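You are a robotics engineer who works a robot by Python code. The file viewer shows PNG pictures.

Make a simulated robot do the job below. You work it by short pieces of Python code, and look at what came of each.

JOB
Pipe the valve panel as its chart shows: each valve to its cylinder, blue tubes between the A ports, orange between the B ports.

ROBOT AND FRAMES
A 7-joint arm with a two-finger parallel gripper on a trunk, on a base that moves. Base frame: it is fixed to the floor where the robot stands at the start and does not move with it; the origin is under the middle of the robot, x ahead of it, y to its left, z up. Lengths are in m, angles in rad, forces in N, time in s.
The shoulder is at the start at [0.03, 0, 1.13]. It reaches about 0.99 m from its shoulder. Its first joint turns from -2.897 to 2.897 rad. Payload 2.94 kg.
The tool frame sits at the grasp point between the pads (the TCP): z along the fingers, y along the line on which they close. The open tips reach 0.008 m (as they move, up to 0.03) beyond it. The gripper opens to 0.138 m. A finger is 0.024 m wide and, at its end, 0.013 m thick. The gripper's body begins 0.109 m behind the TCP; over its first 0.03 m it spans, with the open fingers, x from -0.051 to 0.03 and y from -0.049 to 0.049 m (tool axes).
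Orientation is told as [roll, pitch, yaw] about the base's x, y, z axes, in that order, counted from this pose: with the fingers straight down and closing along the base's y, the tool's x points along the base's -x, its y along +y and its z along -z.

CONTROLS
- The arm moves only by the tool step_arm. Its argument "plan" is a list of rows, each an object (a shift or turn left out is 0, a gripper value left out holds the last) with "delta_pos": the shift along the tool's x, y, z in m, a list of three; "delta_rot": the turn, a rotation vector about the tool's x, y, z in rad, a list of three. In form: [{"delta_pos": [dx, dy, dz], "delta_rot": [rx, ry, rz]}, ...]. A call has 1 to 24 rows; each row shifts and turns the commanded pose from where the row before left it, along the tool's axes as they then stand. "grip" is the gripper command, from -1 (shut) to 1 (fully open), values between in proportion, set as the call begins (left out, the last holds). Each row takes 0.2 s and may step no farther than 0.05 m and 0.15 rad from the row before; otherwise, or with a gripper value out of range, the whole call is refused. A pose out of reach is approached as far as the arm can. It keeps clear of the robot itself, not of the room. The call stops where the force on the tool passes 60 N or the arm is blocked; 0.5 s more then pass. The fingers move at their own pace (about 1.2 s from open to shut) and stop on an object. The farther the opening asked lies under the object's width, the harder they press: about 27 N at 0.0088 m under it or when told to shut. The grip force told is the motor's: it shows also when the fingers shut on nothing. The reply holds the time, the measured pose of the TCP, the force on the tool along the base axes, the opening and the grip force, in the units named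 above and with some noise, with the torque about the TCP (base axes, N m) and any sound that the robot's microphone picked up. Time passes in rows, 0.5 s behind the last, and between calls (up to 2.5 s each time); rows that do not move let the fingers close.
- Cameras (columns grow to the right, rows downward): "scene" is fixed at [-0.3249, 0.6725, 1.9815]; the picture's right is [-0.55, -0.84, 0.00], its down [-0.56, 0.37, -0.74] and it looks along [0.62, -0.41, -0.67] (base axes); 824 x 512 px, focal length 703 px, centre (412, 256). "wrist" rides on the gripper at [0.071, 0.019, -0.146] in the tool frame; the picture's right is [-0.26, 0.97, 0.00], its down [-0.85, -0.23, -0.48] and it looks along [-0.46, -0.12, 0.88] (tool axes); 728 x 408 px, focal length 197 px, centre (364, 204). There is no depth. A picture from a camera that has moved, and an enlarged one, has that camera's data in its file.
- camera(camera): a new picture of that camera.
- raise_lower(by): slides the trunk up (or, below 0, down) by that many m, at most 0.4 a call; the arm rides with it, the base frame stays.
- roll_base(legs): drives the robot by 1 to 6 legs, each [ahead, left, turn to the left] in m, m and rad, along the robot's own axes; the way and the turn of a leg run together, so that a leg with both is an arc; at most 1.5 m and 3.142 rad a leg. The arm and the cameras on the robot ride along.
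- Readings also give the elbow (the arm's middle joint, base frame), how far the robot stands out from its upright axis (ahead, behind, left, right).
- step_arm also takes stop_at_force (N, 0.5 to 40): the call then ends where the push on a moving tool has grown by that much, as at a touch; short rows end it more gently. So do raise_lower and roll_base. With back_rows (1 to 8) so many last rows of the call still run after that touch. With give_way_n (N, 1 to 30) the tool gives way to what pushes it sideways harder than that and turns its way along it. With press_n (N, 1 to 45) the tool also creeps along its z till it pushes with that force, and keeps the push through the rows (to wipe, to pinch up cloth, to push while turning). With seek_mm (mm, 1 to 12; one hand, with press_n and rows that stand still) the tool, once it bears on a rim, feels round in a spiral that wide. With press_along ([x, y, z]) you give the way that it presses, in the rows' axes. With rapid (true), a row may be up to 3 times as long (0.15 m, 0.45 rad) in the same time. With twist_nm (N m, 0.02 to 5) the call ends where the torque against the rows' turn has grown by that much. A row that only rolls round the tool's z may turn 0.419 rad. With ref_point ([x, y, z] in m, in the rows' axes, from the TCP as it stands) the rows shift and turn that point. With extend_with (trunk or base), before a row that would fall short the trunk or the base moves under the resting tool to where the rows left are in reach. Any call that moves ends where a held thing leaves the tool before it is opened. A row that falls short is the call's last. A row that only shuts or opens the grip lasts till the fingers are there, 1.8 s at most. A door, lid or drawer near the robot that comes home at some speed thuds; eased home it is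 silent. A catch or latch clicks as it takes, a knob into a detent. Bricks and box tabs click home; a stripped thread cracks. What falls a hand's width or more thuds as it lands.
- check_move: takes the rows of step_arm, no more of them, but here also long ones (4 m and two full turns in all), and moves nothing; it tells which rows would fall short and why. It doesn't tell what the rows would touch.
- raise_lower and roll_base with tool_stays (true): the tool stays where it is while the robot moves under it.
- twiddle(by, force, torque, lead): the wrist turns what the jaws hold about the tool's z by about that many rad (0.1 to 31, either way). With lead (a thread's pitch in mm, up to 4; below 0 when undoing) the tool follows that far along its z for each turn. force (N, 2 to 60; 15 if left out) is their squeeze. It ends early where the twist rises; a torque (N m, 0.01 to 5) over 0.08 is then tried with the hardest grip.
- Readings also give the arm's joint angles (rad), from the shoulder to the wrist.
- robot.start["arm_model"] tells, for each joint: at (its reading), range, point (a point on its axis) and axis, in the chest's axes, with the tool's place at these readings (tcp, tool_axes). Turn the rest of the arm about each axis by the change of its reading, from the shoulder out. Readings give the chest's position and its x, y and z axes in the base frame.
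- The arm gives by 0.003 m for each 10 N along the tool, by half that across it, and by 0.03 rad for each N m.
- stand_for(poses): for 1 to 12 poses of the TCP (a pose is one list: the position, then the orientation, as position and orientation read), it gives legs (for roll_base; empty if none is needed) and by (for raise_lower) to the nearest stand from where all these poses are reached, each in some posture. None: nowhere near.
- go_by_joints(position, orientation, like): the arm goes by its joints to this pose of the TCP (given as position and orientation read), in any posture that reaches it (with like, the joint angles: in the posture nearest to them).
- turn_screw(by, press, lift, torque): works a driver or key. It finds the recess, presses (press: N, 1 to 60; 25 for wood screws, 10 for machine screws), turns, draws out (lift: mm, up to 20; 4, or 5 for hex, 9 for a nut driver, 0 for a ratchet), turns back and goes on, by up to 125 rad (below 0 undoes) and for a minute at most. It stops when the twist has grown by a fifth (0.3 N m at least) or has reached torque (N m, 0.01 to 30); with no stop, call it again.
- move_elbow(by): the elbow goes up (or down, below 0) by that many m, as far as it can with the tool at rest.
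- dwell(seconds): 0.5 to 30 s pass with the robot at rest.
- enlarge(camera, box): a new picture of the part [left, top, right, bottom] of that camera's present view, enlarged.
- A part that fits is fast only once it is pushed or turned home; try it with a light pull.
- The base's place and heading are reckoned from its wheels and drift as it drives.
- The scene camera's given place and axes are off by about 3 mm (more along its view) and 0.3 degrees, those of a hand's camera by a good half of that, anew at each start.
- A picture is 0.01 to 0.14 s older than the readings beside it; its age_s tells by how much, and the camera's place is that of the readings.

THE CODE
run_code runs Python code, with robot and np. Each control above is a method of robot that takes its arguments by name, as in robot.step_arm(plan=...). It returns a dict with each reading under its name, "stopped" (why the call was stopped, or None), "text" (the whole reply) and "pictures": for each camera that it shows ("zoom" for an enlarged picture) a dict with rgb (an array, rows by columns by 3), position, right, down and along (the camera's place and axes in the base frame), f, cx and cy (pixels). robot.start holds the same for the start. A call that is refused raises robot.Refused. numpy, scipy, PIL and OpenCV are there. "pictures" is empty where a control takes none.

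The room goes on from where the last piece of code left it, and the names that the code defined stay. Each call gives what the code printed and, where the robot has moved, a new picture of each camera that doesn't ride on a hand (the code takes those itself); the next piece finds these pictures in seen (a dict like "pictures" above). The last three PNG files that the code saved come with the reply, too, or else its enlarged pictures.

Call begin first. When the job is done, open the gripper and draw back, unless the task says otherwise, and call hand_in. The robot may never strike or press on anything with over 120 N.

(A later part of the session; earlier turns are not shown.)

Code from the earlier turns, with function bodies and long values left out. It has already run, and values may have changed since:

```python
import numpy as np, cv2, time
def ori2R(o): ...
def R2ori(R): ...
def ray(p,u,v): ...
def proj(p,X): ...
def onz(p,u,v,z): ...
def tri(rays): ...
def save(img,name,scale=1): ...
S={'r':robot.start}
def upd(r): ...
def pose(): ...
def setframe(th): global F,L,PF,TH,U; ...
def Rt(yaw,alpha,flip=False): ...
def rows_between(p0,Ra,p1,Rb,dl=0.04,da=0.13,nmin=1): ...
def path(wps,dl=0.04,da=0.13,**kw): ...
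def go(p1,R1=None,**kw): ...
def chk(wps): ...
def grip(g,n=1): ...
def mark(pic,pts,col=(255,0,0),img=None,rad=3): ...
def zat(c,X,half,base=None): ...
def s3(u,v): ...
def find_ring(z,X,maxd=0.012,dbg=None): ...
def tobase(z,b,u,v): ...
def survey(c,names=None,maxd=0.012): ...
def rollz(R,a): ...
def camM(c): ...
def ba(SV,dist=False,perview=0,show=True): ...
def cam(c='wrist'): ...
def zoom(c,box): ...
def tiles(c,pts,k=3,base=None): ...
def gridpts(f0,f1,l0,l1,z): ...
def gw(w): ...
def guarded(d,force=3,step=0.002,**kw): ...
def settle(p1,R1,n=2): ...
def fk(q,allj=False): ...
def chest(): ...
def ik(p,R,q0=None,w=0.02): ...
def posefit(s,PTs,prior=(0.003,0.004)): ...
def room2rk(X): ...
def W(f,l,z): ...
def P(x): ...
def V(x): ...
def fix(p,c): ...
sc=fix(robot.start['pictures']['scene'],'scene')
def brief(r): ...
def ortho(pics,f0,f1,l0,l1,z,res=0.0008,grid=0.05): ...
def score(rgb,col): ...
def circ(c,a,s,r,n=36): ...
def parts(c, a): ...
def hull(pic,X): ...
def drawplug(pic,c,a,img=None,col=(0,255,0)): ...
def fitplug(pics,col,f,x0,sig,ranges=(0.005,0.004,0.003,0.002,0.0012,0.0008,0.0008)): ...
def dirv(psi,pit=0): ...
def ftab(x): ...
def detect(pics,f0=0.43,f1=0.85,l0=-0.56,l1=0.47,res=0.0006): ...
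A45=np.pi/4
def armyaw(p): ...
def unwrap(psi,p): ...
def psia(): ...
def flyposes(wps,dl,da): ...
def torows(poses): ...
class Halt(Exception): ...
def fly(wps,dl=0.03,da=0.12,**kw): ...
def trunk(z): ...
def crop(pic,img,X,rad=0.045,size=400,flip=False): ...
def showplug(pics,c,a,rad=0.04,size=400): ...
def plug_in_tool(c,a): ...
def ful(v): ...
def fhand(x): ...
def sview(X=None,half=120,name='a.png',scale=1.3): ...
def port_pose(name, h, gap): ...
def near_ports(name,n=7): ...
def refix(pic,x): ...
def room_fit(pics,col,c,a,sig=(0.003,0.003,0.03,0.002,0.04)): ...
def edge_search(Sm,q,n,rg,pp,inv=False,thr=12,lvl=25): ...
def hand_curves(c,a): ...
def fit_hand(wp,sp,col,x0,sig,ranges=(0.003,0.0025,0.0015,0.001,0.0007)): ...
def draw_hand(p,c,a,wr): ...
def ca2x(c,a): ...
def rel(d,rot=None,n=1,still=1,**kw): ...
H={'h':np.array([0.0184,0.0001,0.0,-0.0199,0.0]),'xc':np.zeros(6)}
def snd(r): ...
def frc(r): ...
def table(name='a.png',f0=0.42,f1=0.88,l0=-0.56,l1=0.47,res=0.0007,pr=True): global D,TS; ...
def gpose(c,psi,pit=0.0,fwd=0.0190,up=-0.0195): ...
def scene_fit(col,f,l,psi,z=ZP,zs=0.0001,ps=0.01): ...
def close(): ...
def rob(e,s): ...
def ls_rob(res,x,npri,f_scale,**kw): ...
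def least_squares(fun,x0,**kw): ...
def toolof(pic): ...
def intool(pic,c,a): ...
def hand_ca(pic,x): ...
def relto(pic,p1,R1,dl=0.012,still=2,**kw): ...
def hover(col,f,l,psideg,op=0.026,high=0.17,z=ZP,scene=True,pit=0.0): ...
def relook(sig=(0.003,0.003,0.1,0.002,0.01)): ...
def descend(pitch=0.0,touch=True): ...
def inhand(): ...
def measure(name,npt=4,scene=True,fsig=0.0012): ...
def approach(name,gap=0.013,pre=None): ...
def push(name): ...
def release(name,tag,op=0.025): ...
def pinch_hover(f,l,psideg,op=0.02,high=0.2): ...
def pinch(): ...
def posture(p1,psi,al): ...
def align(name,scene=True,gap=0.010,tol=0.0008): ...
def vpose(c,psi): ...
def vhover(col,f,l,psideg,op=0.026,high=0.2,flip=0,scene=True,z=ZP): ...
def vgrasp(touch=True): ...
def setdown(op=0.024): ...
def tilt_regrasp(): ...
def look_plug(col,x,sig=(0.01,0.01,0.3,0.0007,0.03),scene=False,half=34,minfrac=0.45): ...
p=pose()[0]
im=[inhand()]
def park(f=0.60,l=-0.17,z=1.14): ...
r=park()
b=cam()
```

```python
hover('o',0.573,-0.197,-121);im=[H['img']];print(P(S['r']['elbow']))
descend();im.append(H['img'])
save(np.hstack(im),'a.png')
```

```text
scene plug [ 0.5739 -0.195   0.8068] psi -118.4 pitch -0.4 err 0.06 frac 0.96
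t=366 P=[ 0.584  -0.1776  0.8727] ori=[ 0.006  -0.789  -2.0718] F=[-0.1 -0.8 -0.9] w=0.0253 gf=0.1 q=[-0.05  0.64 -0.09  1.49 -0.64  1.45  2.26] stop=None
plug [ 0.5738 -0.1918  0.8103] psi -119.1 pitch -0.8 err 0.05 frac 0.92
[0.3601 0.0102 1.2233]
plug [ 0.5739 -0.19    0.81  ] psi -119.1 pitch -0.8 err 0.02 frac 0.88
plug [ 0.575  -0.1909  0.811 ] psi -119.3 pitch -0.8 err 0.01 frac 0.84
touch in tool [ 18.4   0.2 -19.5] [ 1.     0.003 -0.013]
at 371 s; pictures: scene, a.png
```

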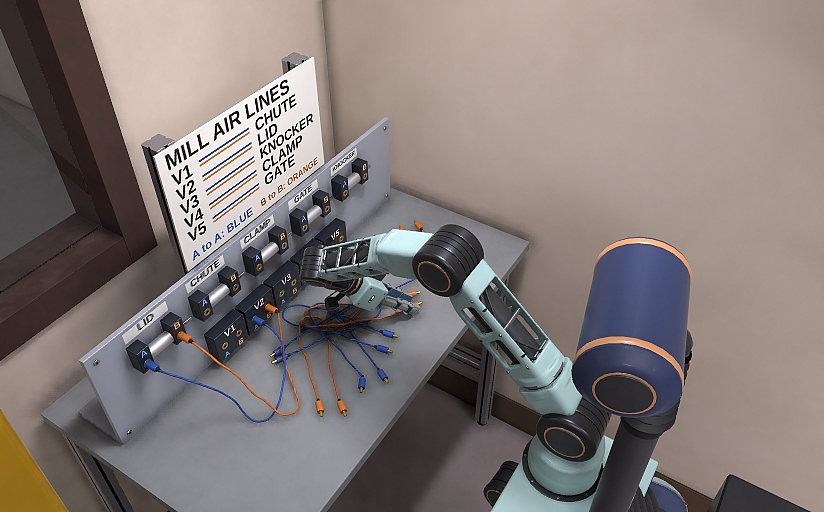

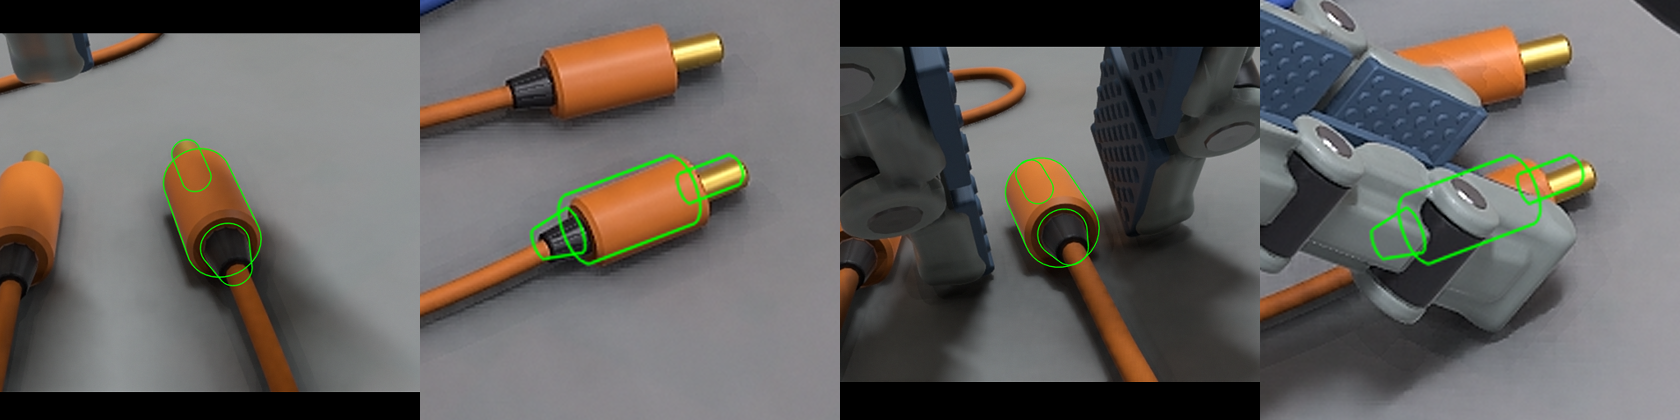

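```python
close()
r=fly([(pose()[0]+U*0.05,None,None)],dl=0.015);im=[inhand()]
r=fly([(W(0.60,-0.18,1.0),np.radians(-70),A45),(W(0.66,-0.12,1.12),np.radians(-30),A45)],dl=0.015);print(brief(r))
z=sview(W(0.68,-0.05,0.88),85,'b.png',1.4)
```

```text
closed w=0.0135 gf=27.1 F=[ 0.1 -0.1  0.3]
in hand [ 18.5   1.  -19.3] [ 0.998 -0.028 -0.057] {'front': 22, 'rel': 12, 'pin': 0}
t=378 P=[ 0.6622 -0.1201  1.1164] ori=[ 0.002  -0.783  -0.5268] F=[ 0.5  0.2 -0.6] w=0.0135 gf=27.1 q=[-0.   -0.03 -0.06  1.7  -0.45  0.79  0.67] stop=None
at 378 s; pictures: scene, b.png
```

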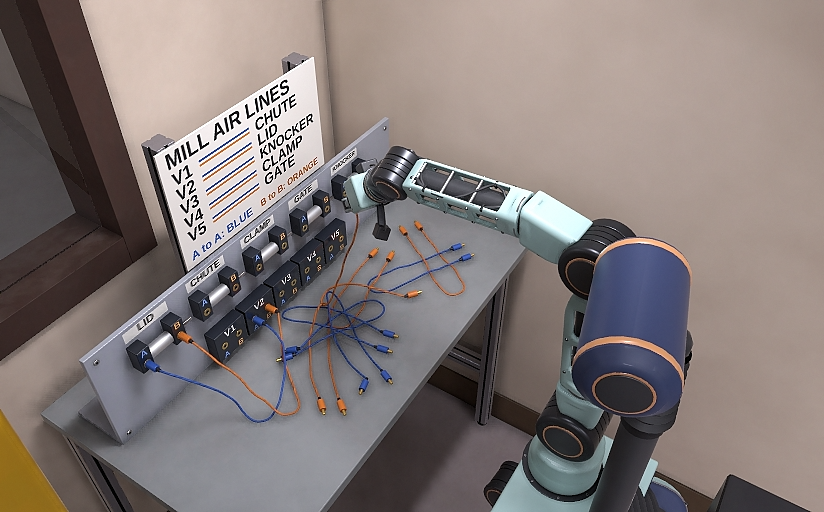

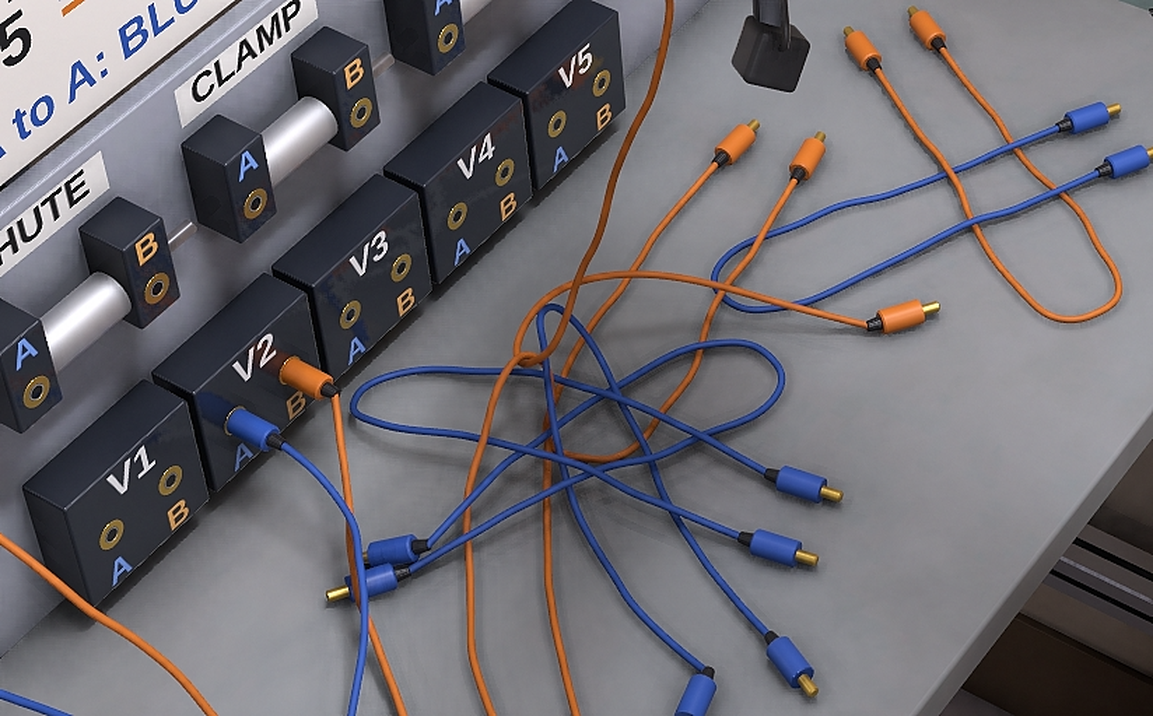

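```python
r=fly([(W(0.68,0.0,1.10),np.radians(0),A45),(W(0.68,0.15,1.10),np.radians(30),A45),(W(0.66,0.30,1.10),np.radians(50),A45)],dl=0.012);print(brief(r),P(r['elbow']))
z=sview(W(0.68,0.03,0.88),85,'b.png',1.4)
```

```text
t=387 P=[0.6596 0.2995 1.0985] ori=[ 0.004  -0.781   0.8662] F=[ 0.5 -0.3  0. ] w=0.0135 gf=26.7 q=[-0.28  0.16  0.09  1.53  0.48  0.8  -0.73] stop=None [0.2067 0.0299 1.3006]
at 387 s; pictures: scene, b.png
```

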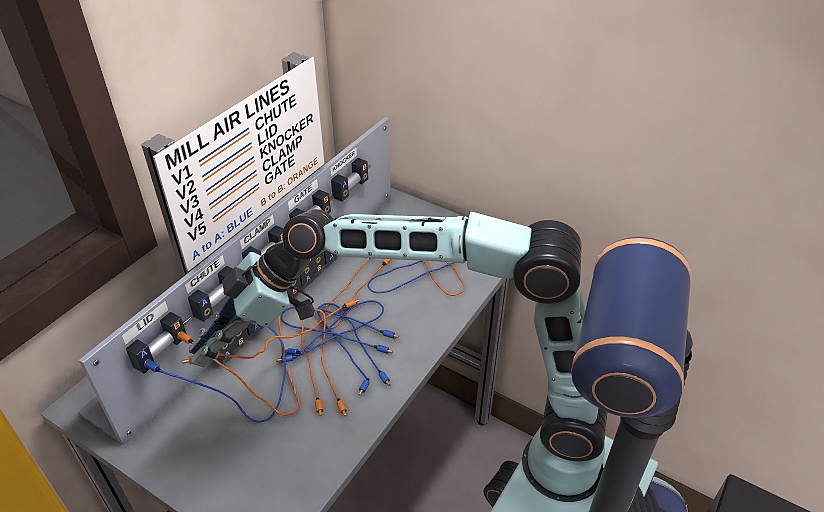

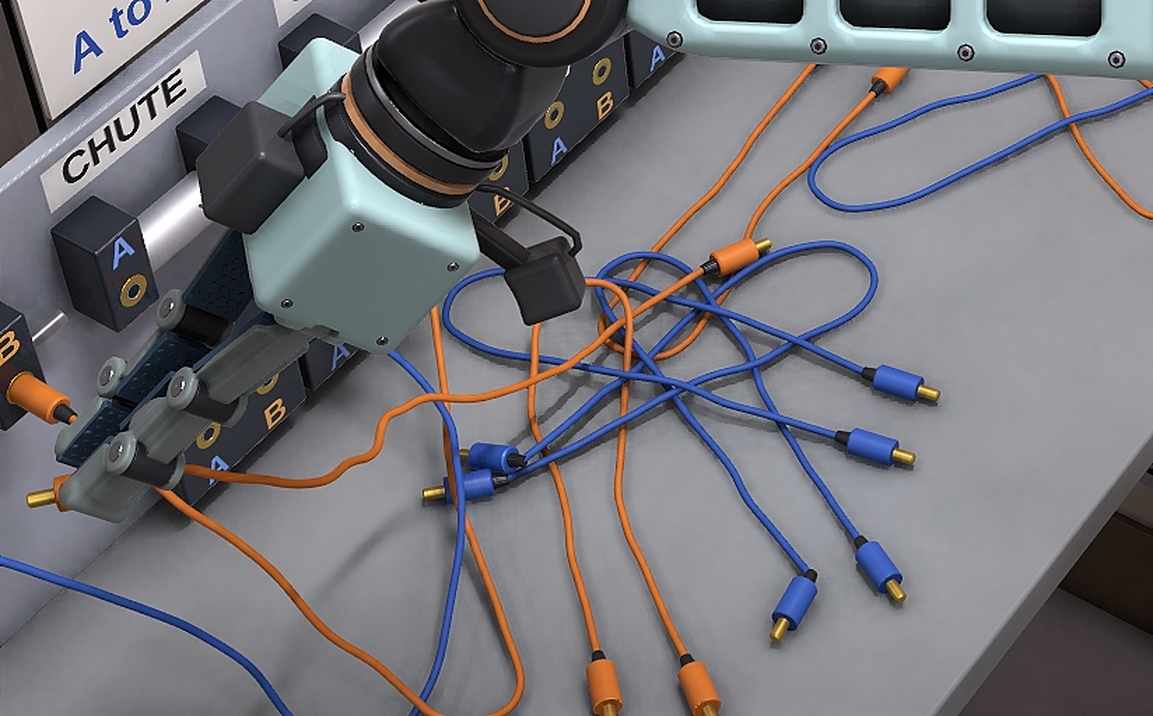

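```python
r=fly([(W(0.65,0.46,1.15),np.radians(65),A45)],dl=0.01);print(brief(r),P(r['elbow']),snd(r))
z=sview(W(0.68,0.03,0.88),85,'b.png',1.4)
```

```text
t=392 P=[0.65   0.4606 1.151 ] ori=[-0.002  -0.791   1.1312] F=[-0.9  0.1 -0.5] w=0.0135 gf=26.8 q=[-0.47  0.46  0.18  0.97  0.34  1.04 -0.61] stop=None [0.2855 0.0908 1.258 ] []
at 392 s; pictures: scene, b.png
```

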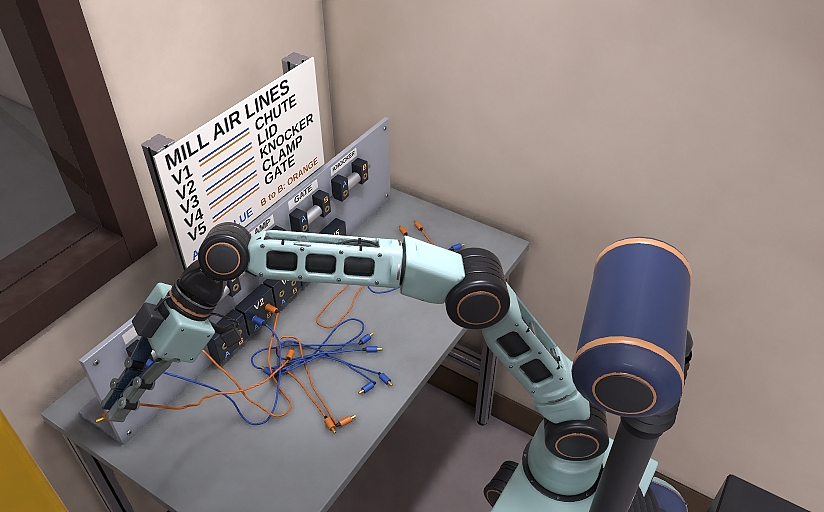

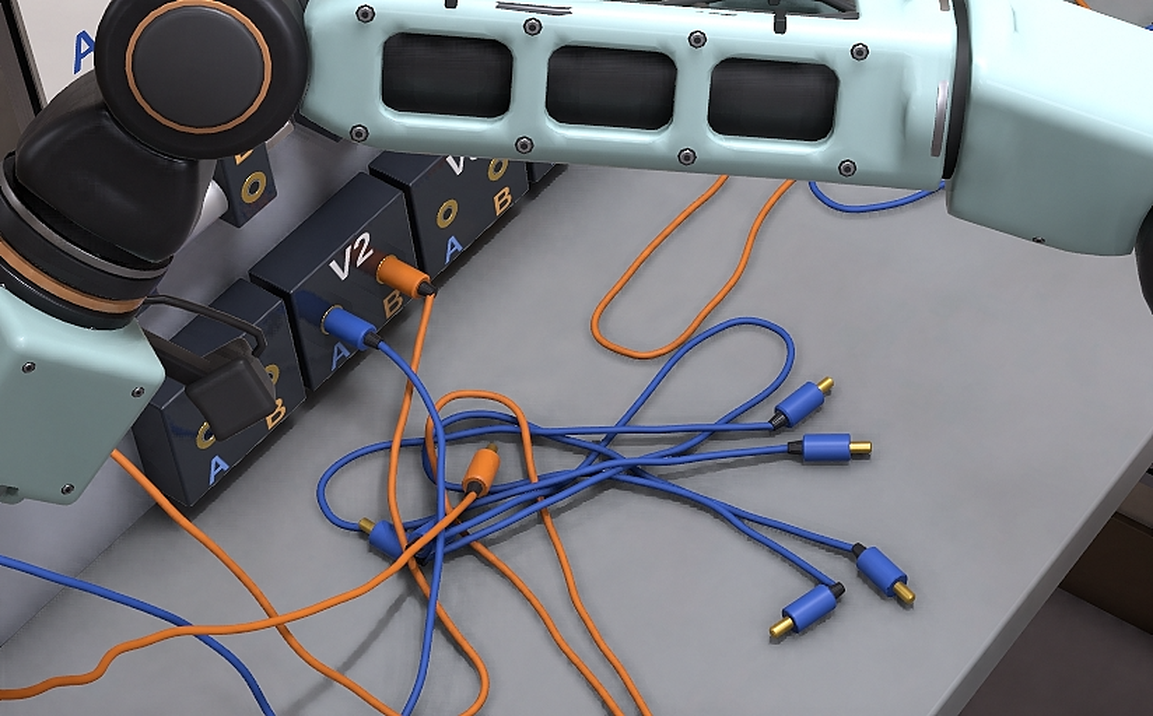

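```python
r=fly([(W(0.63,0.30,1.20),np.radians(40),A45)],dl=0.012)
trunk(1.19);print(brief(S['r']),snd(S['r']))
r=upd(robot.dwell(seconds=1))
z=sview(W(0.64,0.15,0.9),100,'b.png',1.4)
b=cam();save(np.rot90(b['rgb'],2),'w.png',1.5)
```

```text
t=400 P=[0.6327 0.2974 1.4399] ori=[-0.003  -0.778   0.7052] F=[-0.2 -0.1 -0.8] w=0.0135 gf=26.8 q=[-0.43  0.09  0.02  1.32  0.21  0.98 -0.3 ] stop=None []
at 402 s; pictures: scene, b.png, w.png
```

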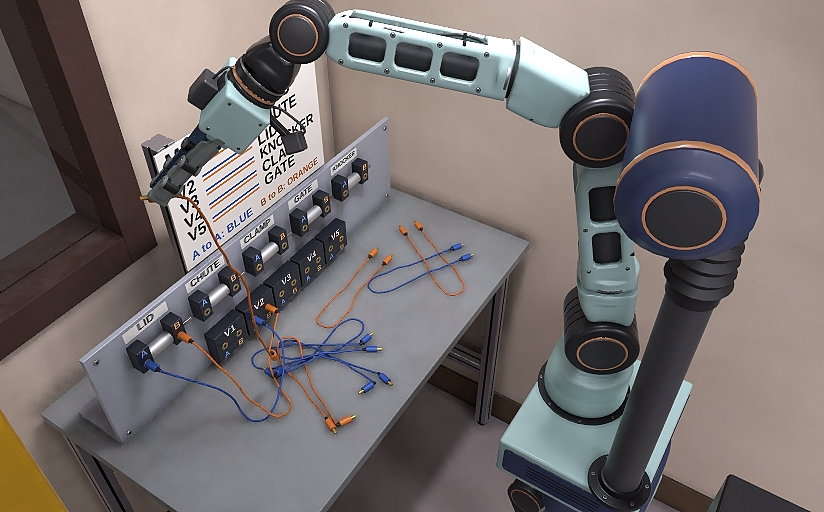

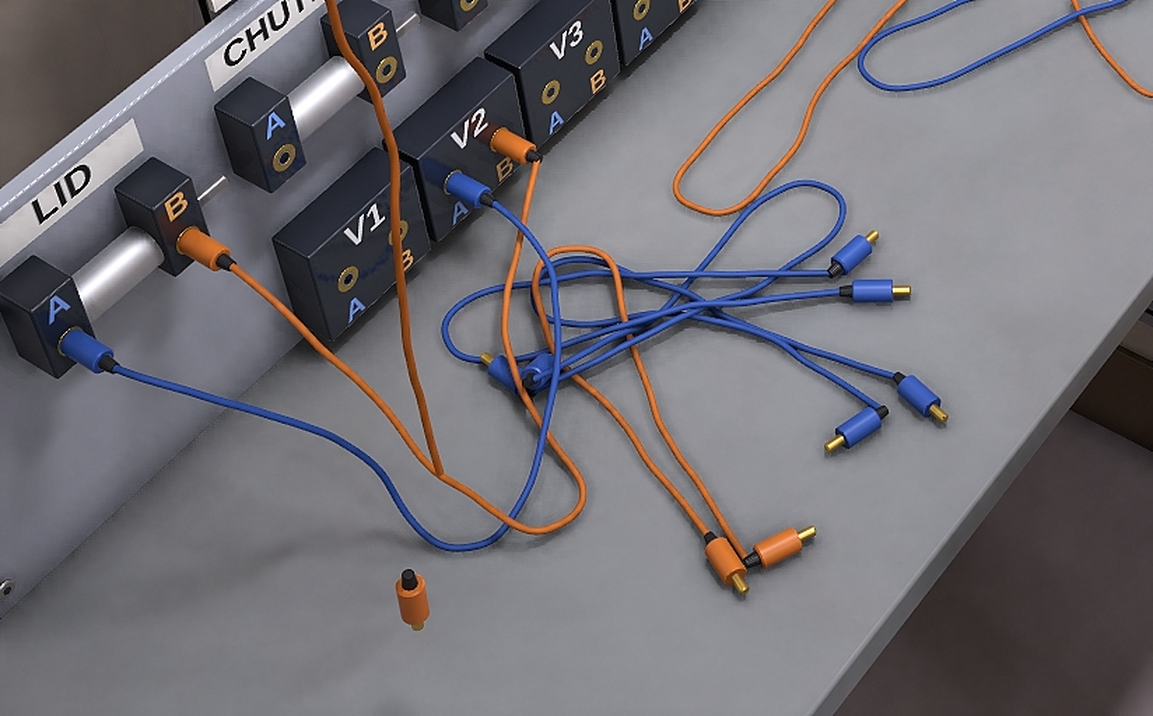

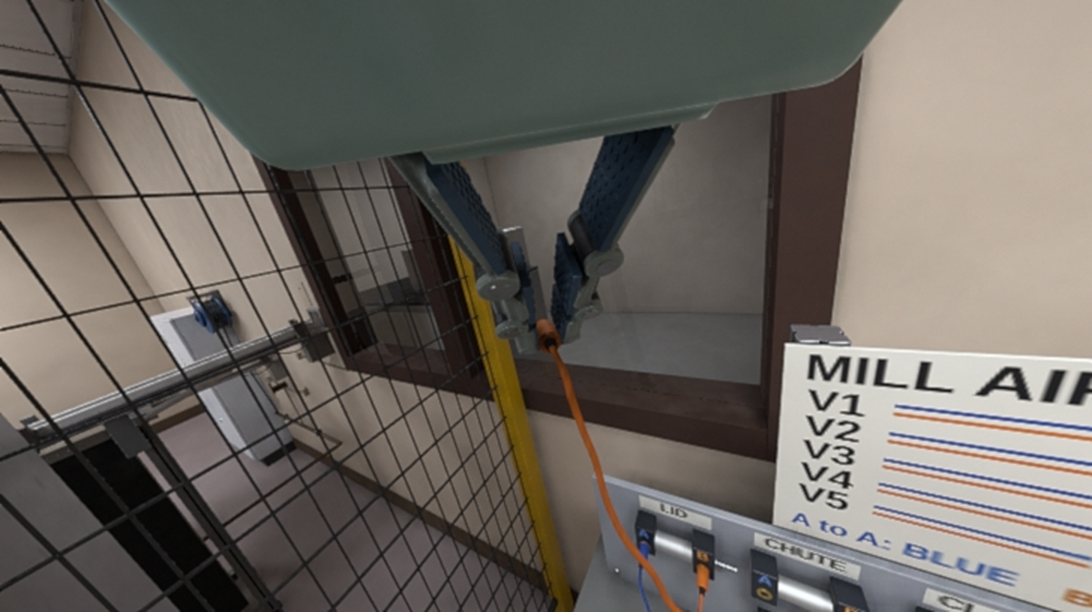

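```python
r=fly([(W(0.59,0.38,1.44),np.radians(60),A45)],dl=0.005,da=0.03)
for i in range(3):
    r=upd(robot.dwell(seconds=4));b=cam('scene')
    save(b['rgb'][250:512,100:450],f'{"abc"[i]}.png',2)
```

```text
at 420 s; pictures: scene, a.png, b.png, c.png
```

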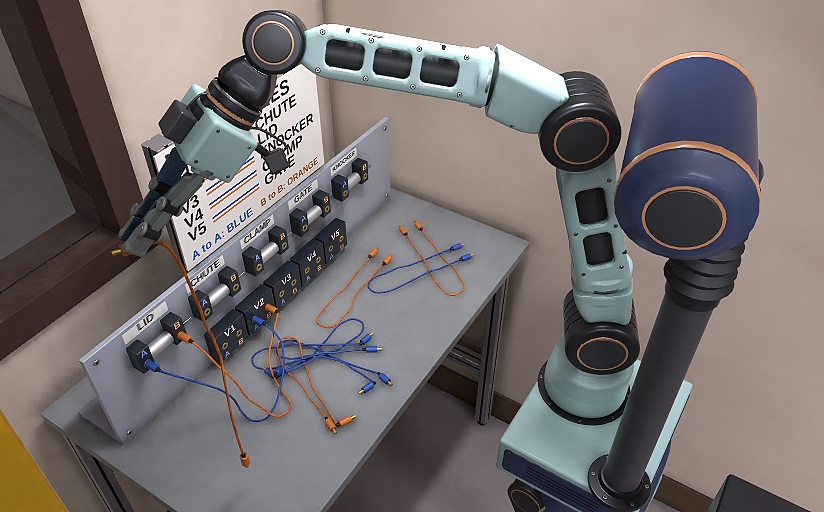

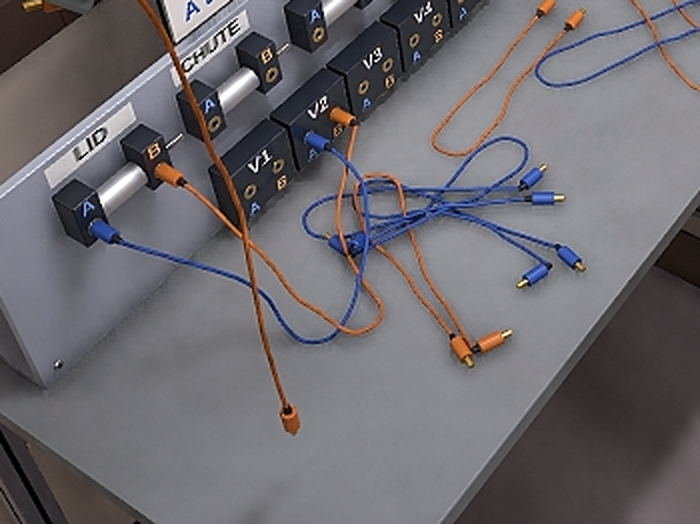

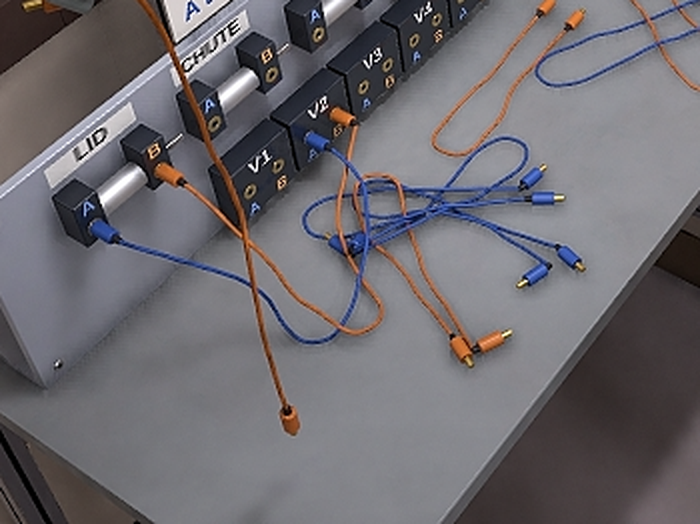

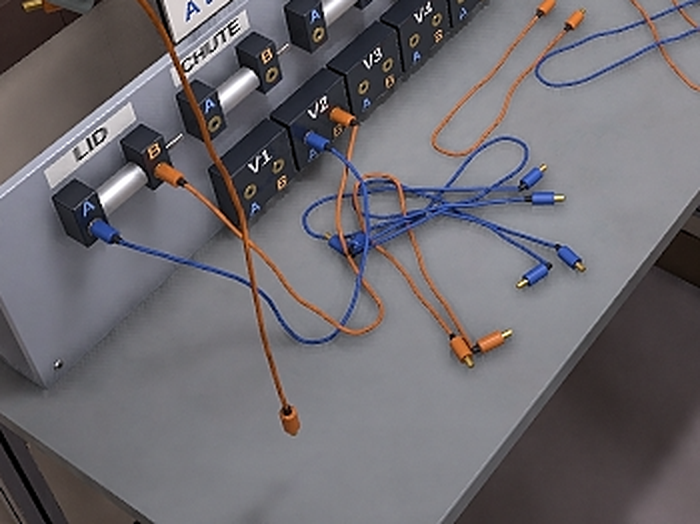

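```python
for z in(0.82,0.85,0.88,0.91):print(z,P(onz(sc,245,460,z)))
r=upd(robot.raise_lower(by=-0.12,tool_stays=True));print(brief(r),r['chest position'])
r=fly([(W(0.585,0.38,1.385),np.radians(60),A45),(W(0.575,0.30,1.33),np.radians(55),A45),(W(0.57,0.18,1.24),np.radians(40),A45),(W(0.60,0.09,1.14),np.radians(20),A45)],dl=0.012);print(brief(r),snd(r))
z=sview(W(0.62,0.2,0.88),90,'b.png',1.2)
```

```text
0.82 [0.6193 0.3156 0.82  ]
0.85 [0.6028 0.3267 0.85  ]
0.88 [0.5862 0.3379 0.88  ]
0.91 [0.5696 0.349  0.91  ]
t=422 P=[0.5897 0.3817 1.441 ] ori=[ 0.003  -0.785   1.0392] F=[ 0.1 -0.  -0.6] w=0.0135 gf=27.5 q=[-0.5   0.44  0.09  0.43  0.3   1.55 -0.37] stop=None [0.0838, 0.0362, 1.0691]
t=431 P=[0.5999 0.0906 1.1379] ori=[-0.006  -0.782   0.3512] F=[-0.4 -0.5 -0.7] w=0.0135 gf=27.4 q=[-0.13 -0.2  -0.04  2.15  0.39  0.46 -0.55] stop=None []
at 431 s; pictures: scene, b.png
```

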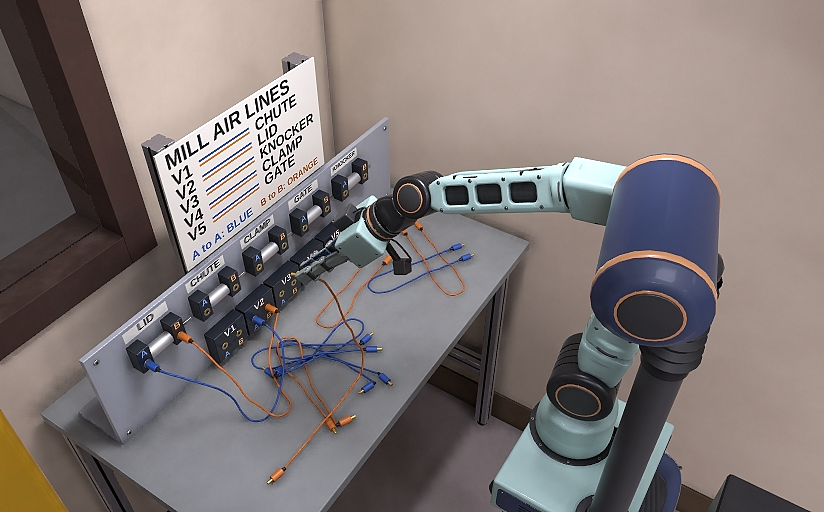

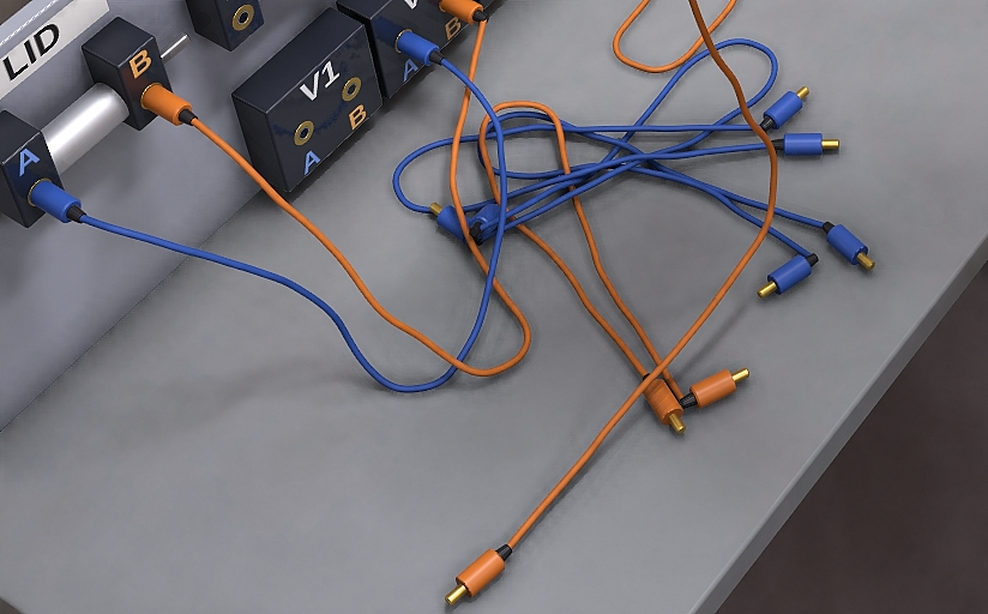

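```python
r=fly([(W(0.70,0.11,1.10),0,A45)],dl=0.015);trunk(0.94)
def approach(name,gap=0.013,pre=None):
    p1,R1=port_pose(name,H['h'],gap)
    r=fly((pre if pre is not None else [])+[(p1-F*0.025+U*0.05,0,A45)],dl=0.02)
    r=fly([(p1-F*0.006+U*0.008,0,A45),(p1,0,A45)],dl=0.007,stop_at_force=5);r=upd(robot.dwell(seconds=0.5));print(brief(r))
approach('V1B');align('V1B')
save(H['img'],'a.png');b=cam();save(np.rot90(b['rgb'],2),'w.png',1.5)
```

```text
t=440 P=[0.7591 0.1109 0.8797] ori=[-0.001  -0.783   0.0092] F=[-0.1 -0.4 -0.3] w=0.0132 gf=26.6 q=[-0.26  0.38 -0.02  1.86 -0.88  0.2   1.04] stop=None
V1B rings 4 0.02 camoff [-0.4 -0.4 -0.6] {'front': 23, 'rel': 28, 'pin': 27} tip-port mm [-14.2   0.9   1.8] yaw/pitch 0.003 0.014 in hand [ 17.6   0.6 -19.9]
V1B rings 4 0.02 camoff [ 0.7 -0.5 -0.3] {'front': 23, 'rel': 30, 'pin': 27} tip-port mm [-10.3  -0.2  -0.3] yaw/pitch 0.004 0.014 in hand [ 17.4   0.7 -19.9]
at 440 s; pictures: scene, a.png, w.png
```

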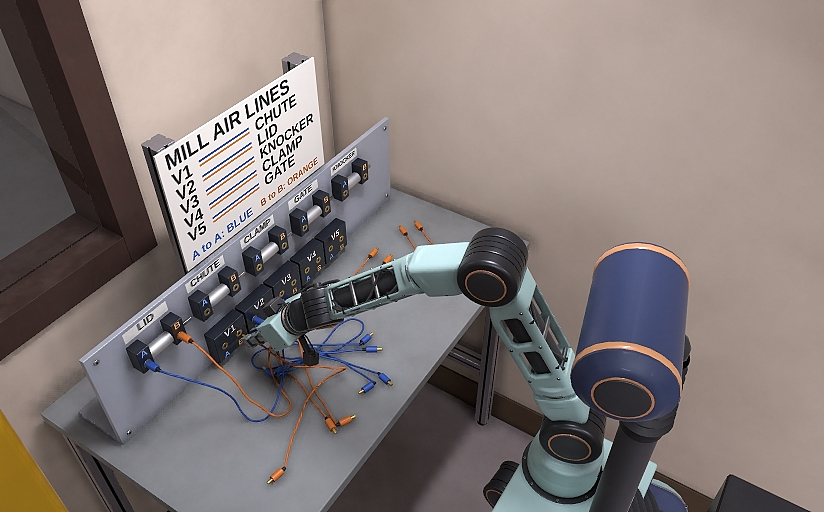

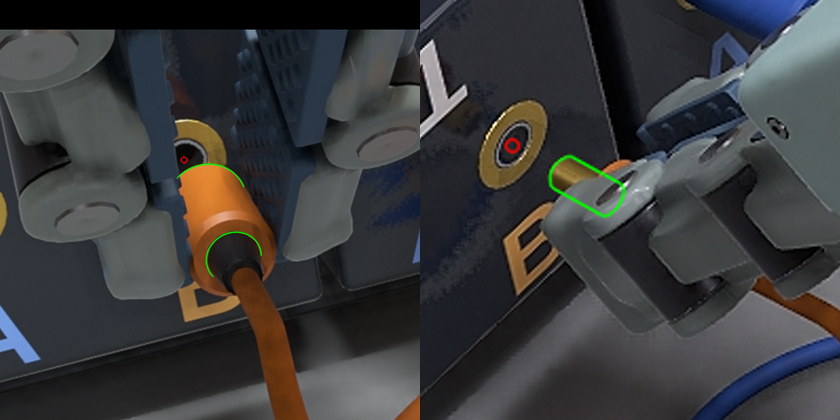

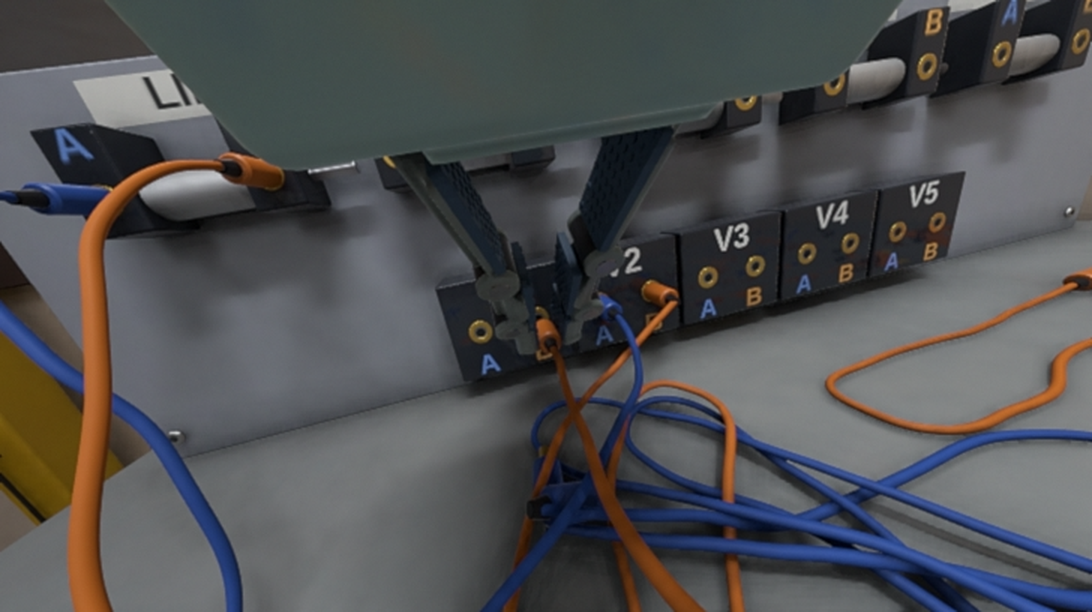

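```python
push('V1B');release('V1B','O1')
r=fly([(W(0.66,0.08,1.12),0,0.6)]);r=park();table()
z=sview(W(0.68,0.04,0.82),50,'b.png',1.5)
```

```text
772:[0, 0, 0] 774:[-1, 0, 0] 775:[-3, 1, 0] 776:[-4, 1, 0] 778:[-4, 1, 0] 779:[-7, 0, 1] 779:[-10, 0, 2] 782:[-10, 1, 1] 785:[-10, -1, 2]* 785:[-13, 0, 2] 785:[-17, -1, 2] snap True cmd depth 18
pull 785:[0, 0, -2] 785:[2, 1, -2] 785:[5, 1, -1] w 0.0132
released [-0.1  0.4  0.6] []
posture t=461 P=[ 0.5993 -0.1706  1.1411] ori=[ 0.001  -0.351   0.0052] F=[-1.3  0.3  0.3] w=0.0252 gf=0.1 q=[ 0.42  0.14  0.01  1.23  0.14  1.44 -0.42] stop=None
b 0.607 -0.057 -97; b 0.590 -0.427 -122; b 0.581 -0.039 -148; b 0.551 -0.406 -121; b 0.529 0.047 74; b 0.515 0.011 165; o 0.844 0.081 -5; o 0.844 -0.014 -14; o 0.754 -0.297 -88; o 0.740 -0.408 -30; o 0.717 -0.446 -30; o 0.711 -0.295 -89; o 0.556 0.301 82; o 0.540 0.161 154; o 0.519 0.139 -117
at 461 s; pictures: scene, a.png, b.png
```

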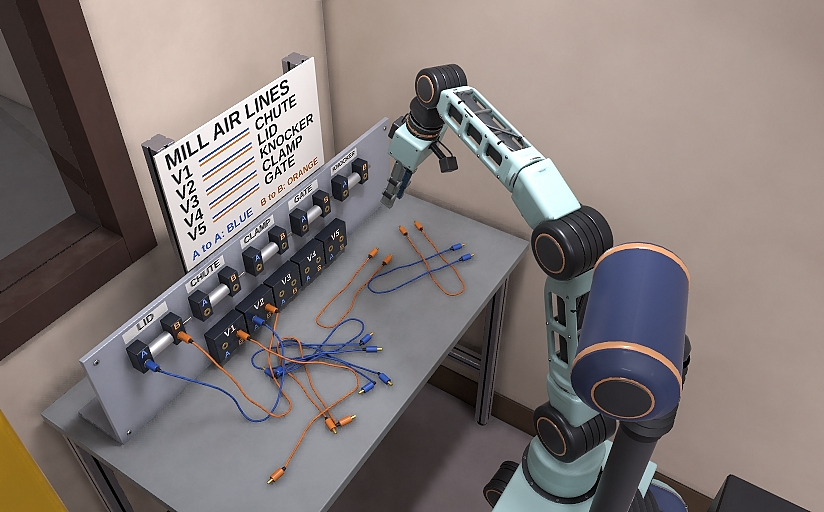

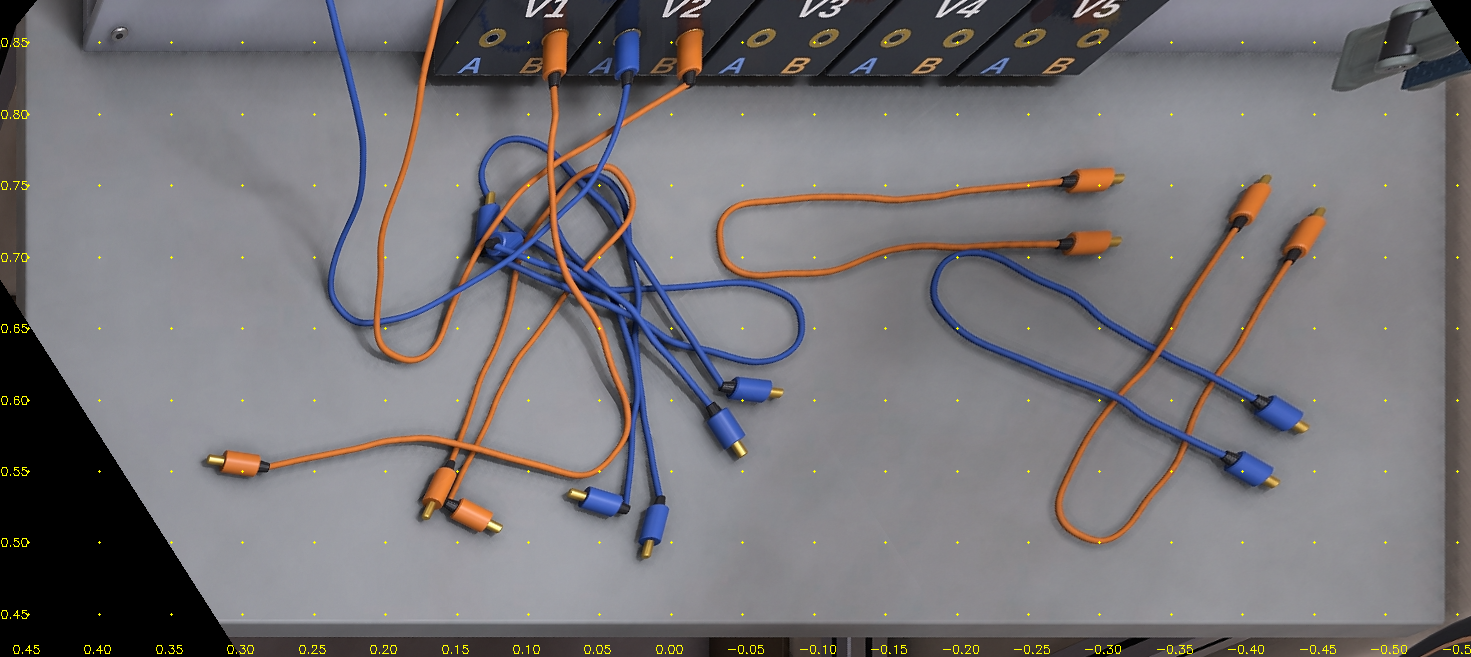

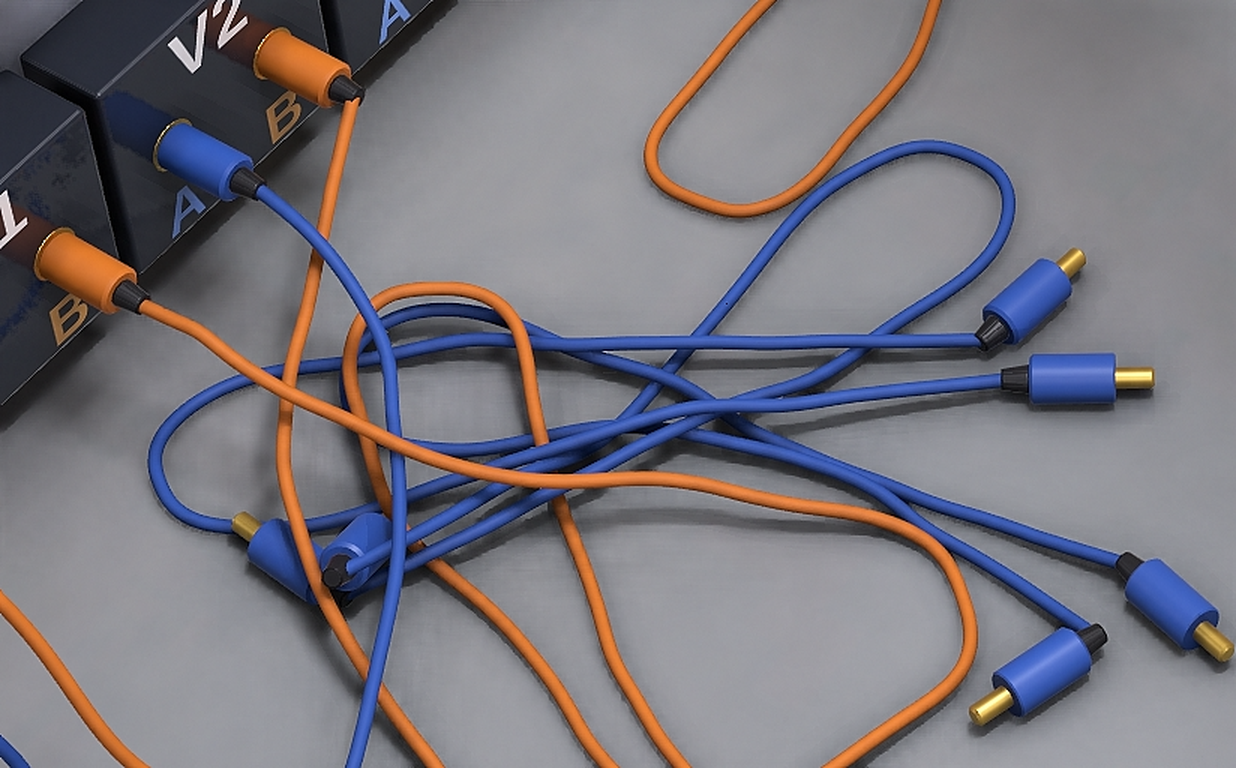

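```python
hover('o',0.556,0.301,82);im=[H['img']];print(P(S['r']['elbow']))
descend();im.append(H['img'])
save(np.hstack(im),'a.png')
```

```text
scene plug [0.5555 0.3015 0.8068] psi 81.9 pitch 0.2 err 0.05 frac 0.98
t=467 P=[0.5581 0.2826 0.8686] ori=[ 0.002  -0.785   1.4232] F=[ 0.5 -0.4  0. ] w=0.0253 gf=0.1 q=[ 0.19  0.34  0.49  2.01  0.93  0.72 -1.87] stop=None
plug [0.5552 0.3018 0.8089] psi 81.5 pitch -0.3 err 0.04 frac 0.93
[ 0.2677 -0.012   1.2698]
plug [0.5552 0.3024 0.8084] psi 81.5 pitch -0.6 err 0.02 frac 0.96
plug [0.5546 0.3009 0.8107] psi 81.5 pitch -0.5 err 0.02 frac 0.90
touch in tool [ 19.5  -0.3 -19.8] [ 1.     0.    -0.005]
at 471 s; pictures: scene, a.png
```

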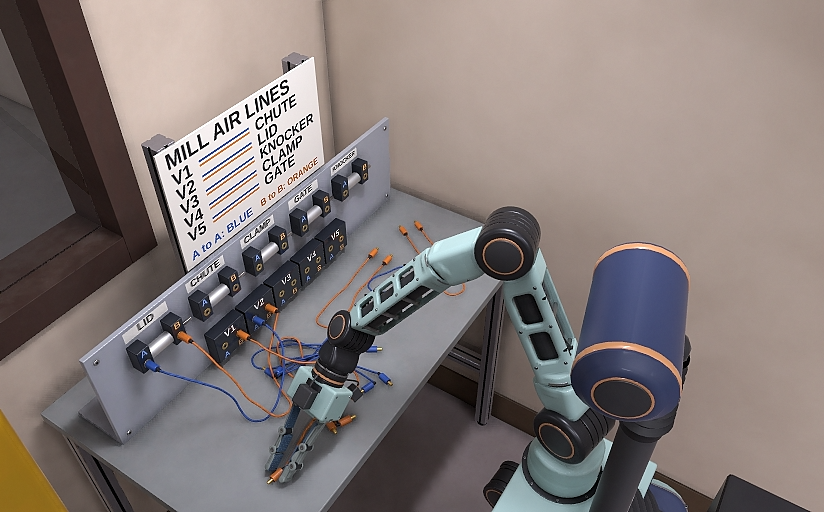

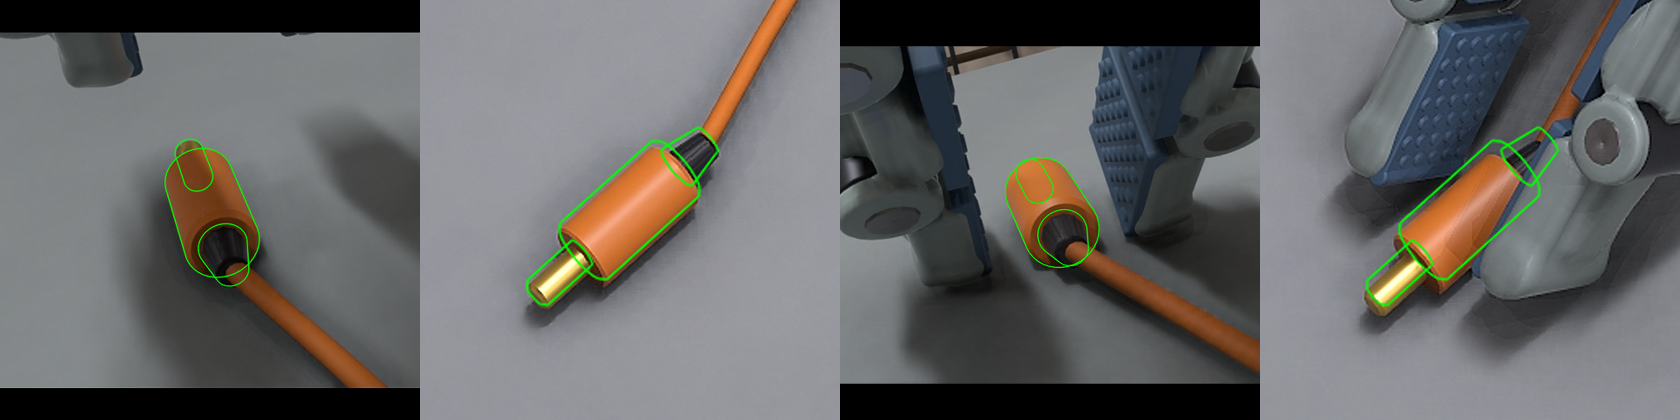

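```python
close()
r=fly([(pose()[0]+U*0.06,None,None)],dl=0.015);im=[inhand()]
r=fly([(W(0.58,0.26,1.05),np.radians(60),A45),(W(0.66,0.14,1.10),np.radians(15),A45)],dl=0.02);print(brief(r),P(r['elbow']))
approach('CHUTEB');align('CHUTEB');im.append(H['img'])
save(np.hstack(im),'a.png')
```

```text
closed w=0.0133 gf=27.1 F=[-0.1 -0.1  1.2]
in hand [ 19.4   0.4 -21.1] [ 1.    -0.011  0.013] {'front': 23, 'rel': 27, 'pin': 0}
Traceback (most recent call last):
  File "code63", line 4, in <module>
    r=fly([(W(0.58,0.26,1.05),np.radians(60),A45),(W(0.66,0.14,1.10),np.radians(15),A45)],dl=0.02);print(brief(r),P(r['elbow']))
  File "code19", line 32, in fly
    if r['stopped'] or 'out of reach' in r['text']: raise Halt(r['text'])
                                                    ^^^^^^^^^^^^^^^^^^^^^
Halt: time: 478.4
position: [0.4967, 0.4278, 1.0831]
orientation: [0.003, -0.789, 0.994]
ft_force: [-0.6, -0.1, 0.1]
ft_torque: [0.02, -0.01, 0.02]
grip_width: 0.0133
grasp_force: 26.6
joint angles: [0.007, -0.08, 0.229, 1.833, 0.438, 0.677, -0.597]
elbow: [0.1114, 0.0577, 1.3033]
joints allow a turn about the tool's z of: [0.175, -2.443]
trunk travel left (down, up): [-0.163, 0.291]
robot x, y, heading: [0.0827, 0.0393, 0.413]
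stands out: [0.571, 0.283, 0.283, 0.283]
chest position: [0.0836, 0.0364, 0.9433]
chest axes: [[0.9157, 0.4018, 0.0], [-0.4018, 0.9157, 0.0001], [0.0, -0.0001, 1.0]]
stops so far: 2
stopped in row 16: the arm was blocked (arm near the robot's body); the commanded pose is now the measured one
at 478 s; pictures: scene, 928_zoom.png
```

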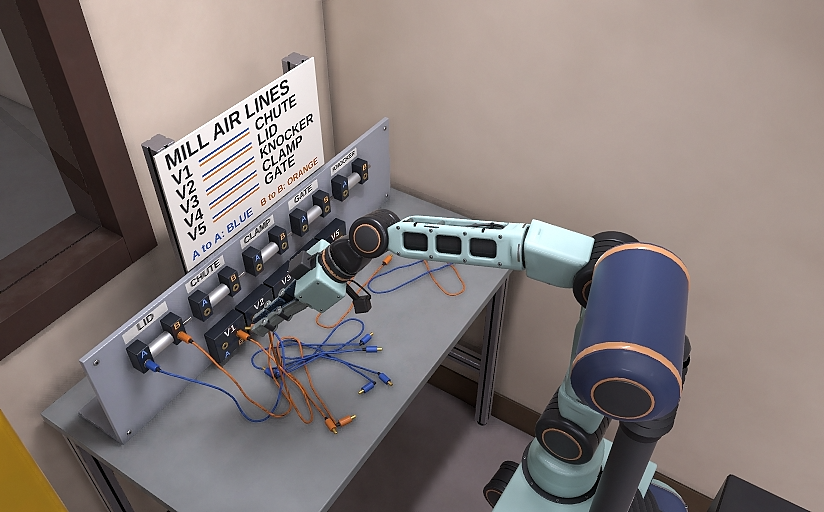

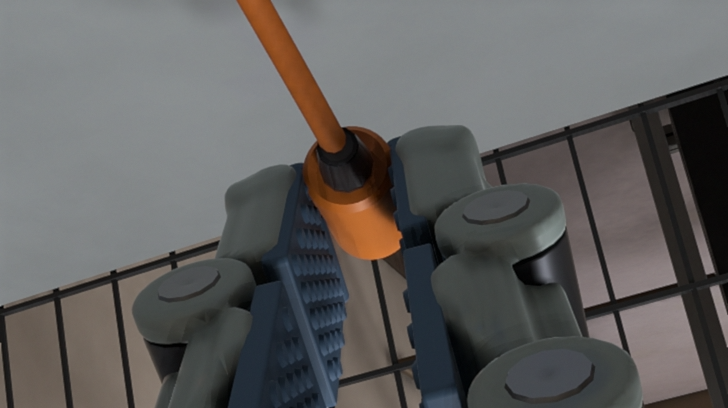

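```python
def uaelev(p,R):
    c,Rc=chest();w=V(p-R[:,2]*0.272-(c+Rc@[0.03,0,0]));d=np.linalg.norm(w)
    if d>0.712:return 0,d
    return np.degrees(np.arcsin(w[2]/d)+np.arccos((0.3615**2+d*d-0.353**2)/(2*0.3615*d))),d
def fly(wps,dl=0.03,da=0.12,maxel=82,**kw):
    ps=flyposes(wps,dl,da);e0=uaelev(*pose())[0]
    el=[uaelev(*q)[0] for q in ps]
    if max(el)>max(maxel,e0+0.5):raise Halt('upper arm would stand at %.0f deg at step %d/%d'%(max(el),int(np.argmax(el)),len(el)))
    for i in range(0,len(ps),24):
        rows=torows(ps[i:i+24])
        ck=robot.check_move(plan=rows)['text']
        if 'every row is in reach' not in ck: raise Halt('check: '+ck)
        r=upd(robot.step_arm(plan=rows,**kw))
        if snd(r):print(snd(r))
        if r['stopped'] or 'out of reach' in r['text']: raise Halt(r['text'])
        if r['elbow'][2]<0.98: raise Halt('elbow low '+brief(r))
    return r
print(uaelev(*pose()))
r=fly([(W(0.70,0.17,1.08),np.radians(25),0.7)],dl=0.015);print(brief(r),P(r['elbow']))
approach('CHUTEB');align('CHUTEB');im.append(H['img'])
save(np.hstack(im),'a.png')
```

```text
(np.float64(89.45796809354579), np.float64(0.48577243666040293))
t=480 P=[0.7004 0.1684 1.077 ] ori=[-0.003  -0.698   0.4412] F=[ 1.2  0.  -0.6] w=0.0133 gf=26.9 q=[-0.02  0.14  0.23  1.56  0.14  0.77 -0.28] stop=None [0.2029 0.0084 1.2973]
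t=485 P=[0.7619 0.092  0.9982] ori=[ 0.     -0.788   0.0022] F=[ 0.4  0.2 -1.4] w=0.0133 gf=27.4 q=[-0.15  0.24  0.06  1.7  -0.36  0.45  0.47] stop=None
CHUTEB rings 4 0.03 camoff [-0.  -0.5 -0.8] {'front': 23, 'rel': 29, 'pin': 21} tip-port mm [-12.    0.6   0.8] yaw/pitch -0.004 0.008 in hand [ 18.2   0.6 -20.8]
CHUTEB rings 4 0.02 camoff [-0.5 -0.8 -0.3] {'front': 23, 'rel': 28, 'pin': 21} tip-port mm [-10.7   0.3  -0.4] yaw/pitch -0.001 0.010 in hand [ 18.2   0.6 -20.8]
at 486 s; pictures: scene, a.png
```

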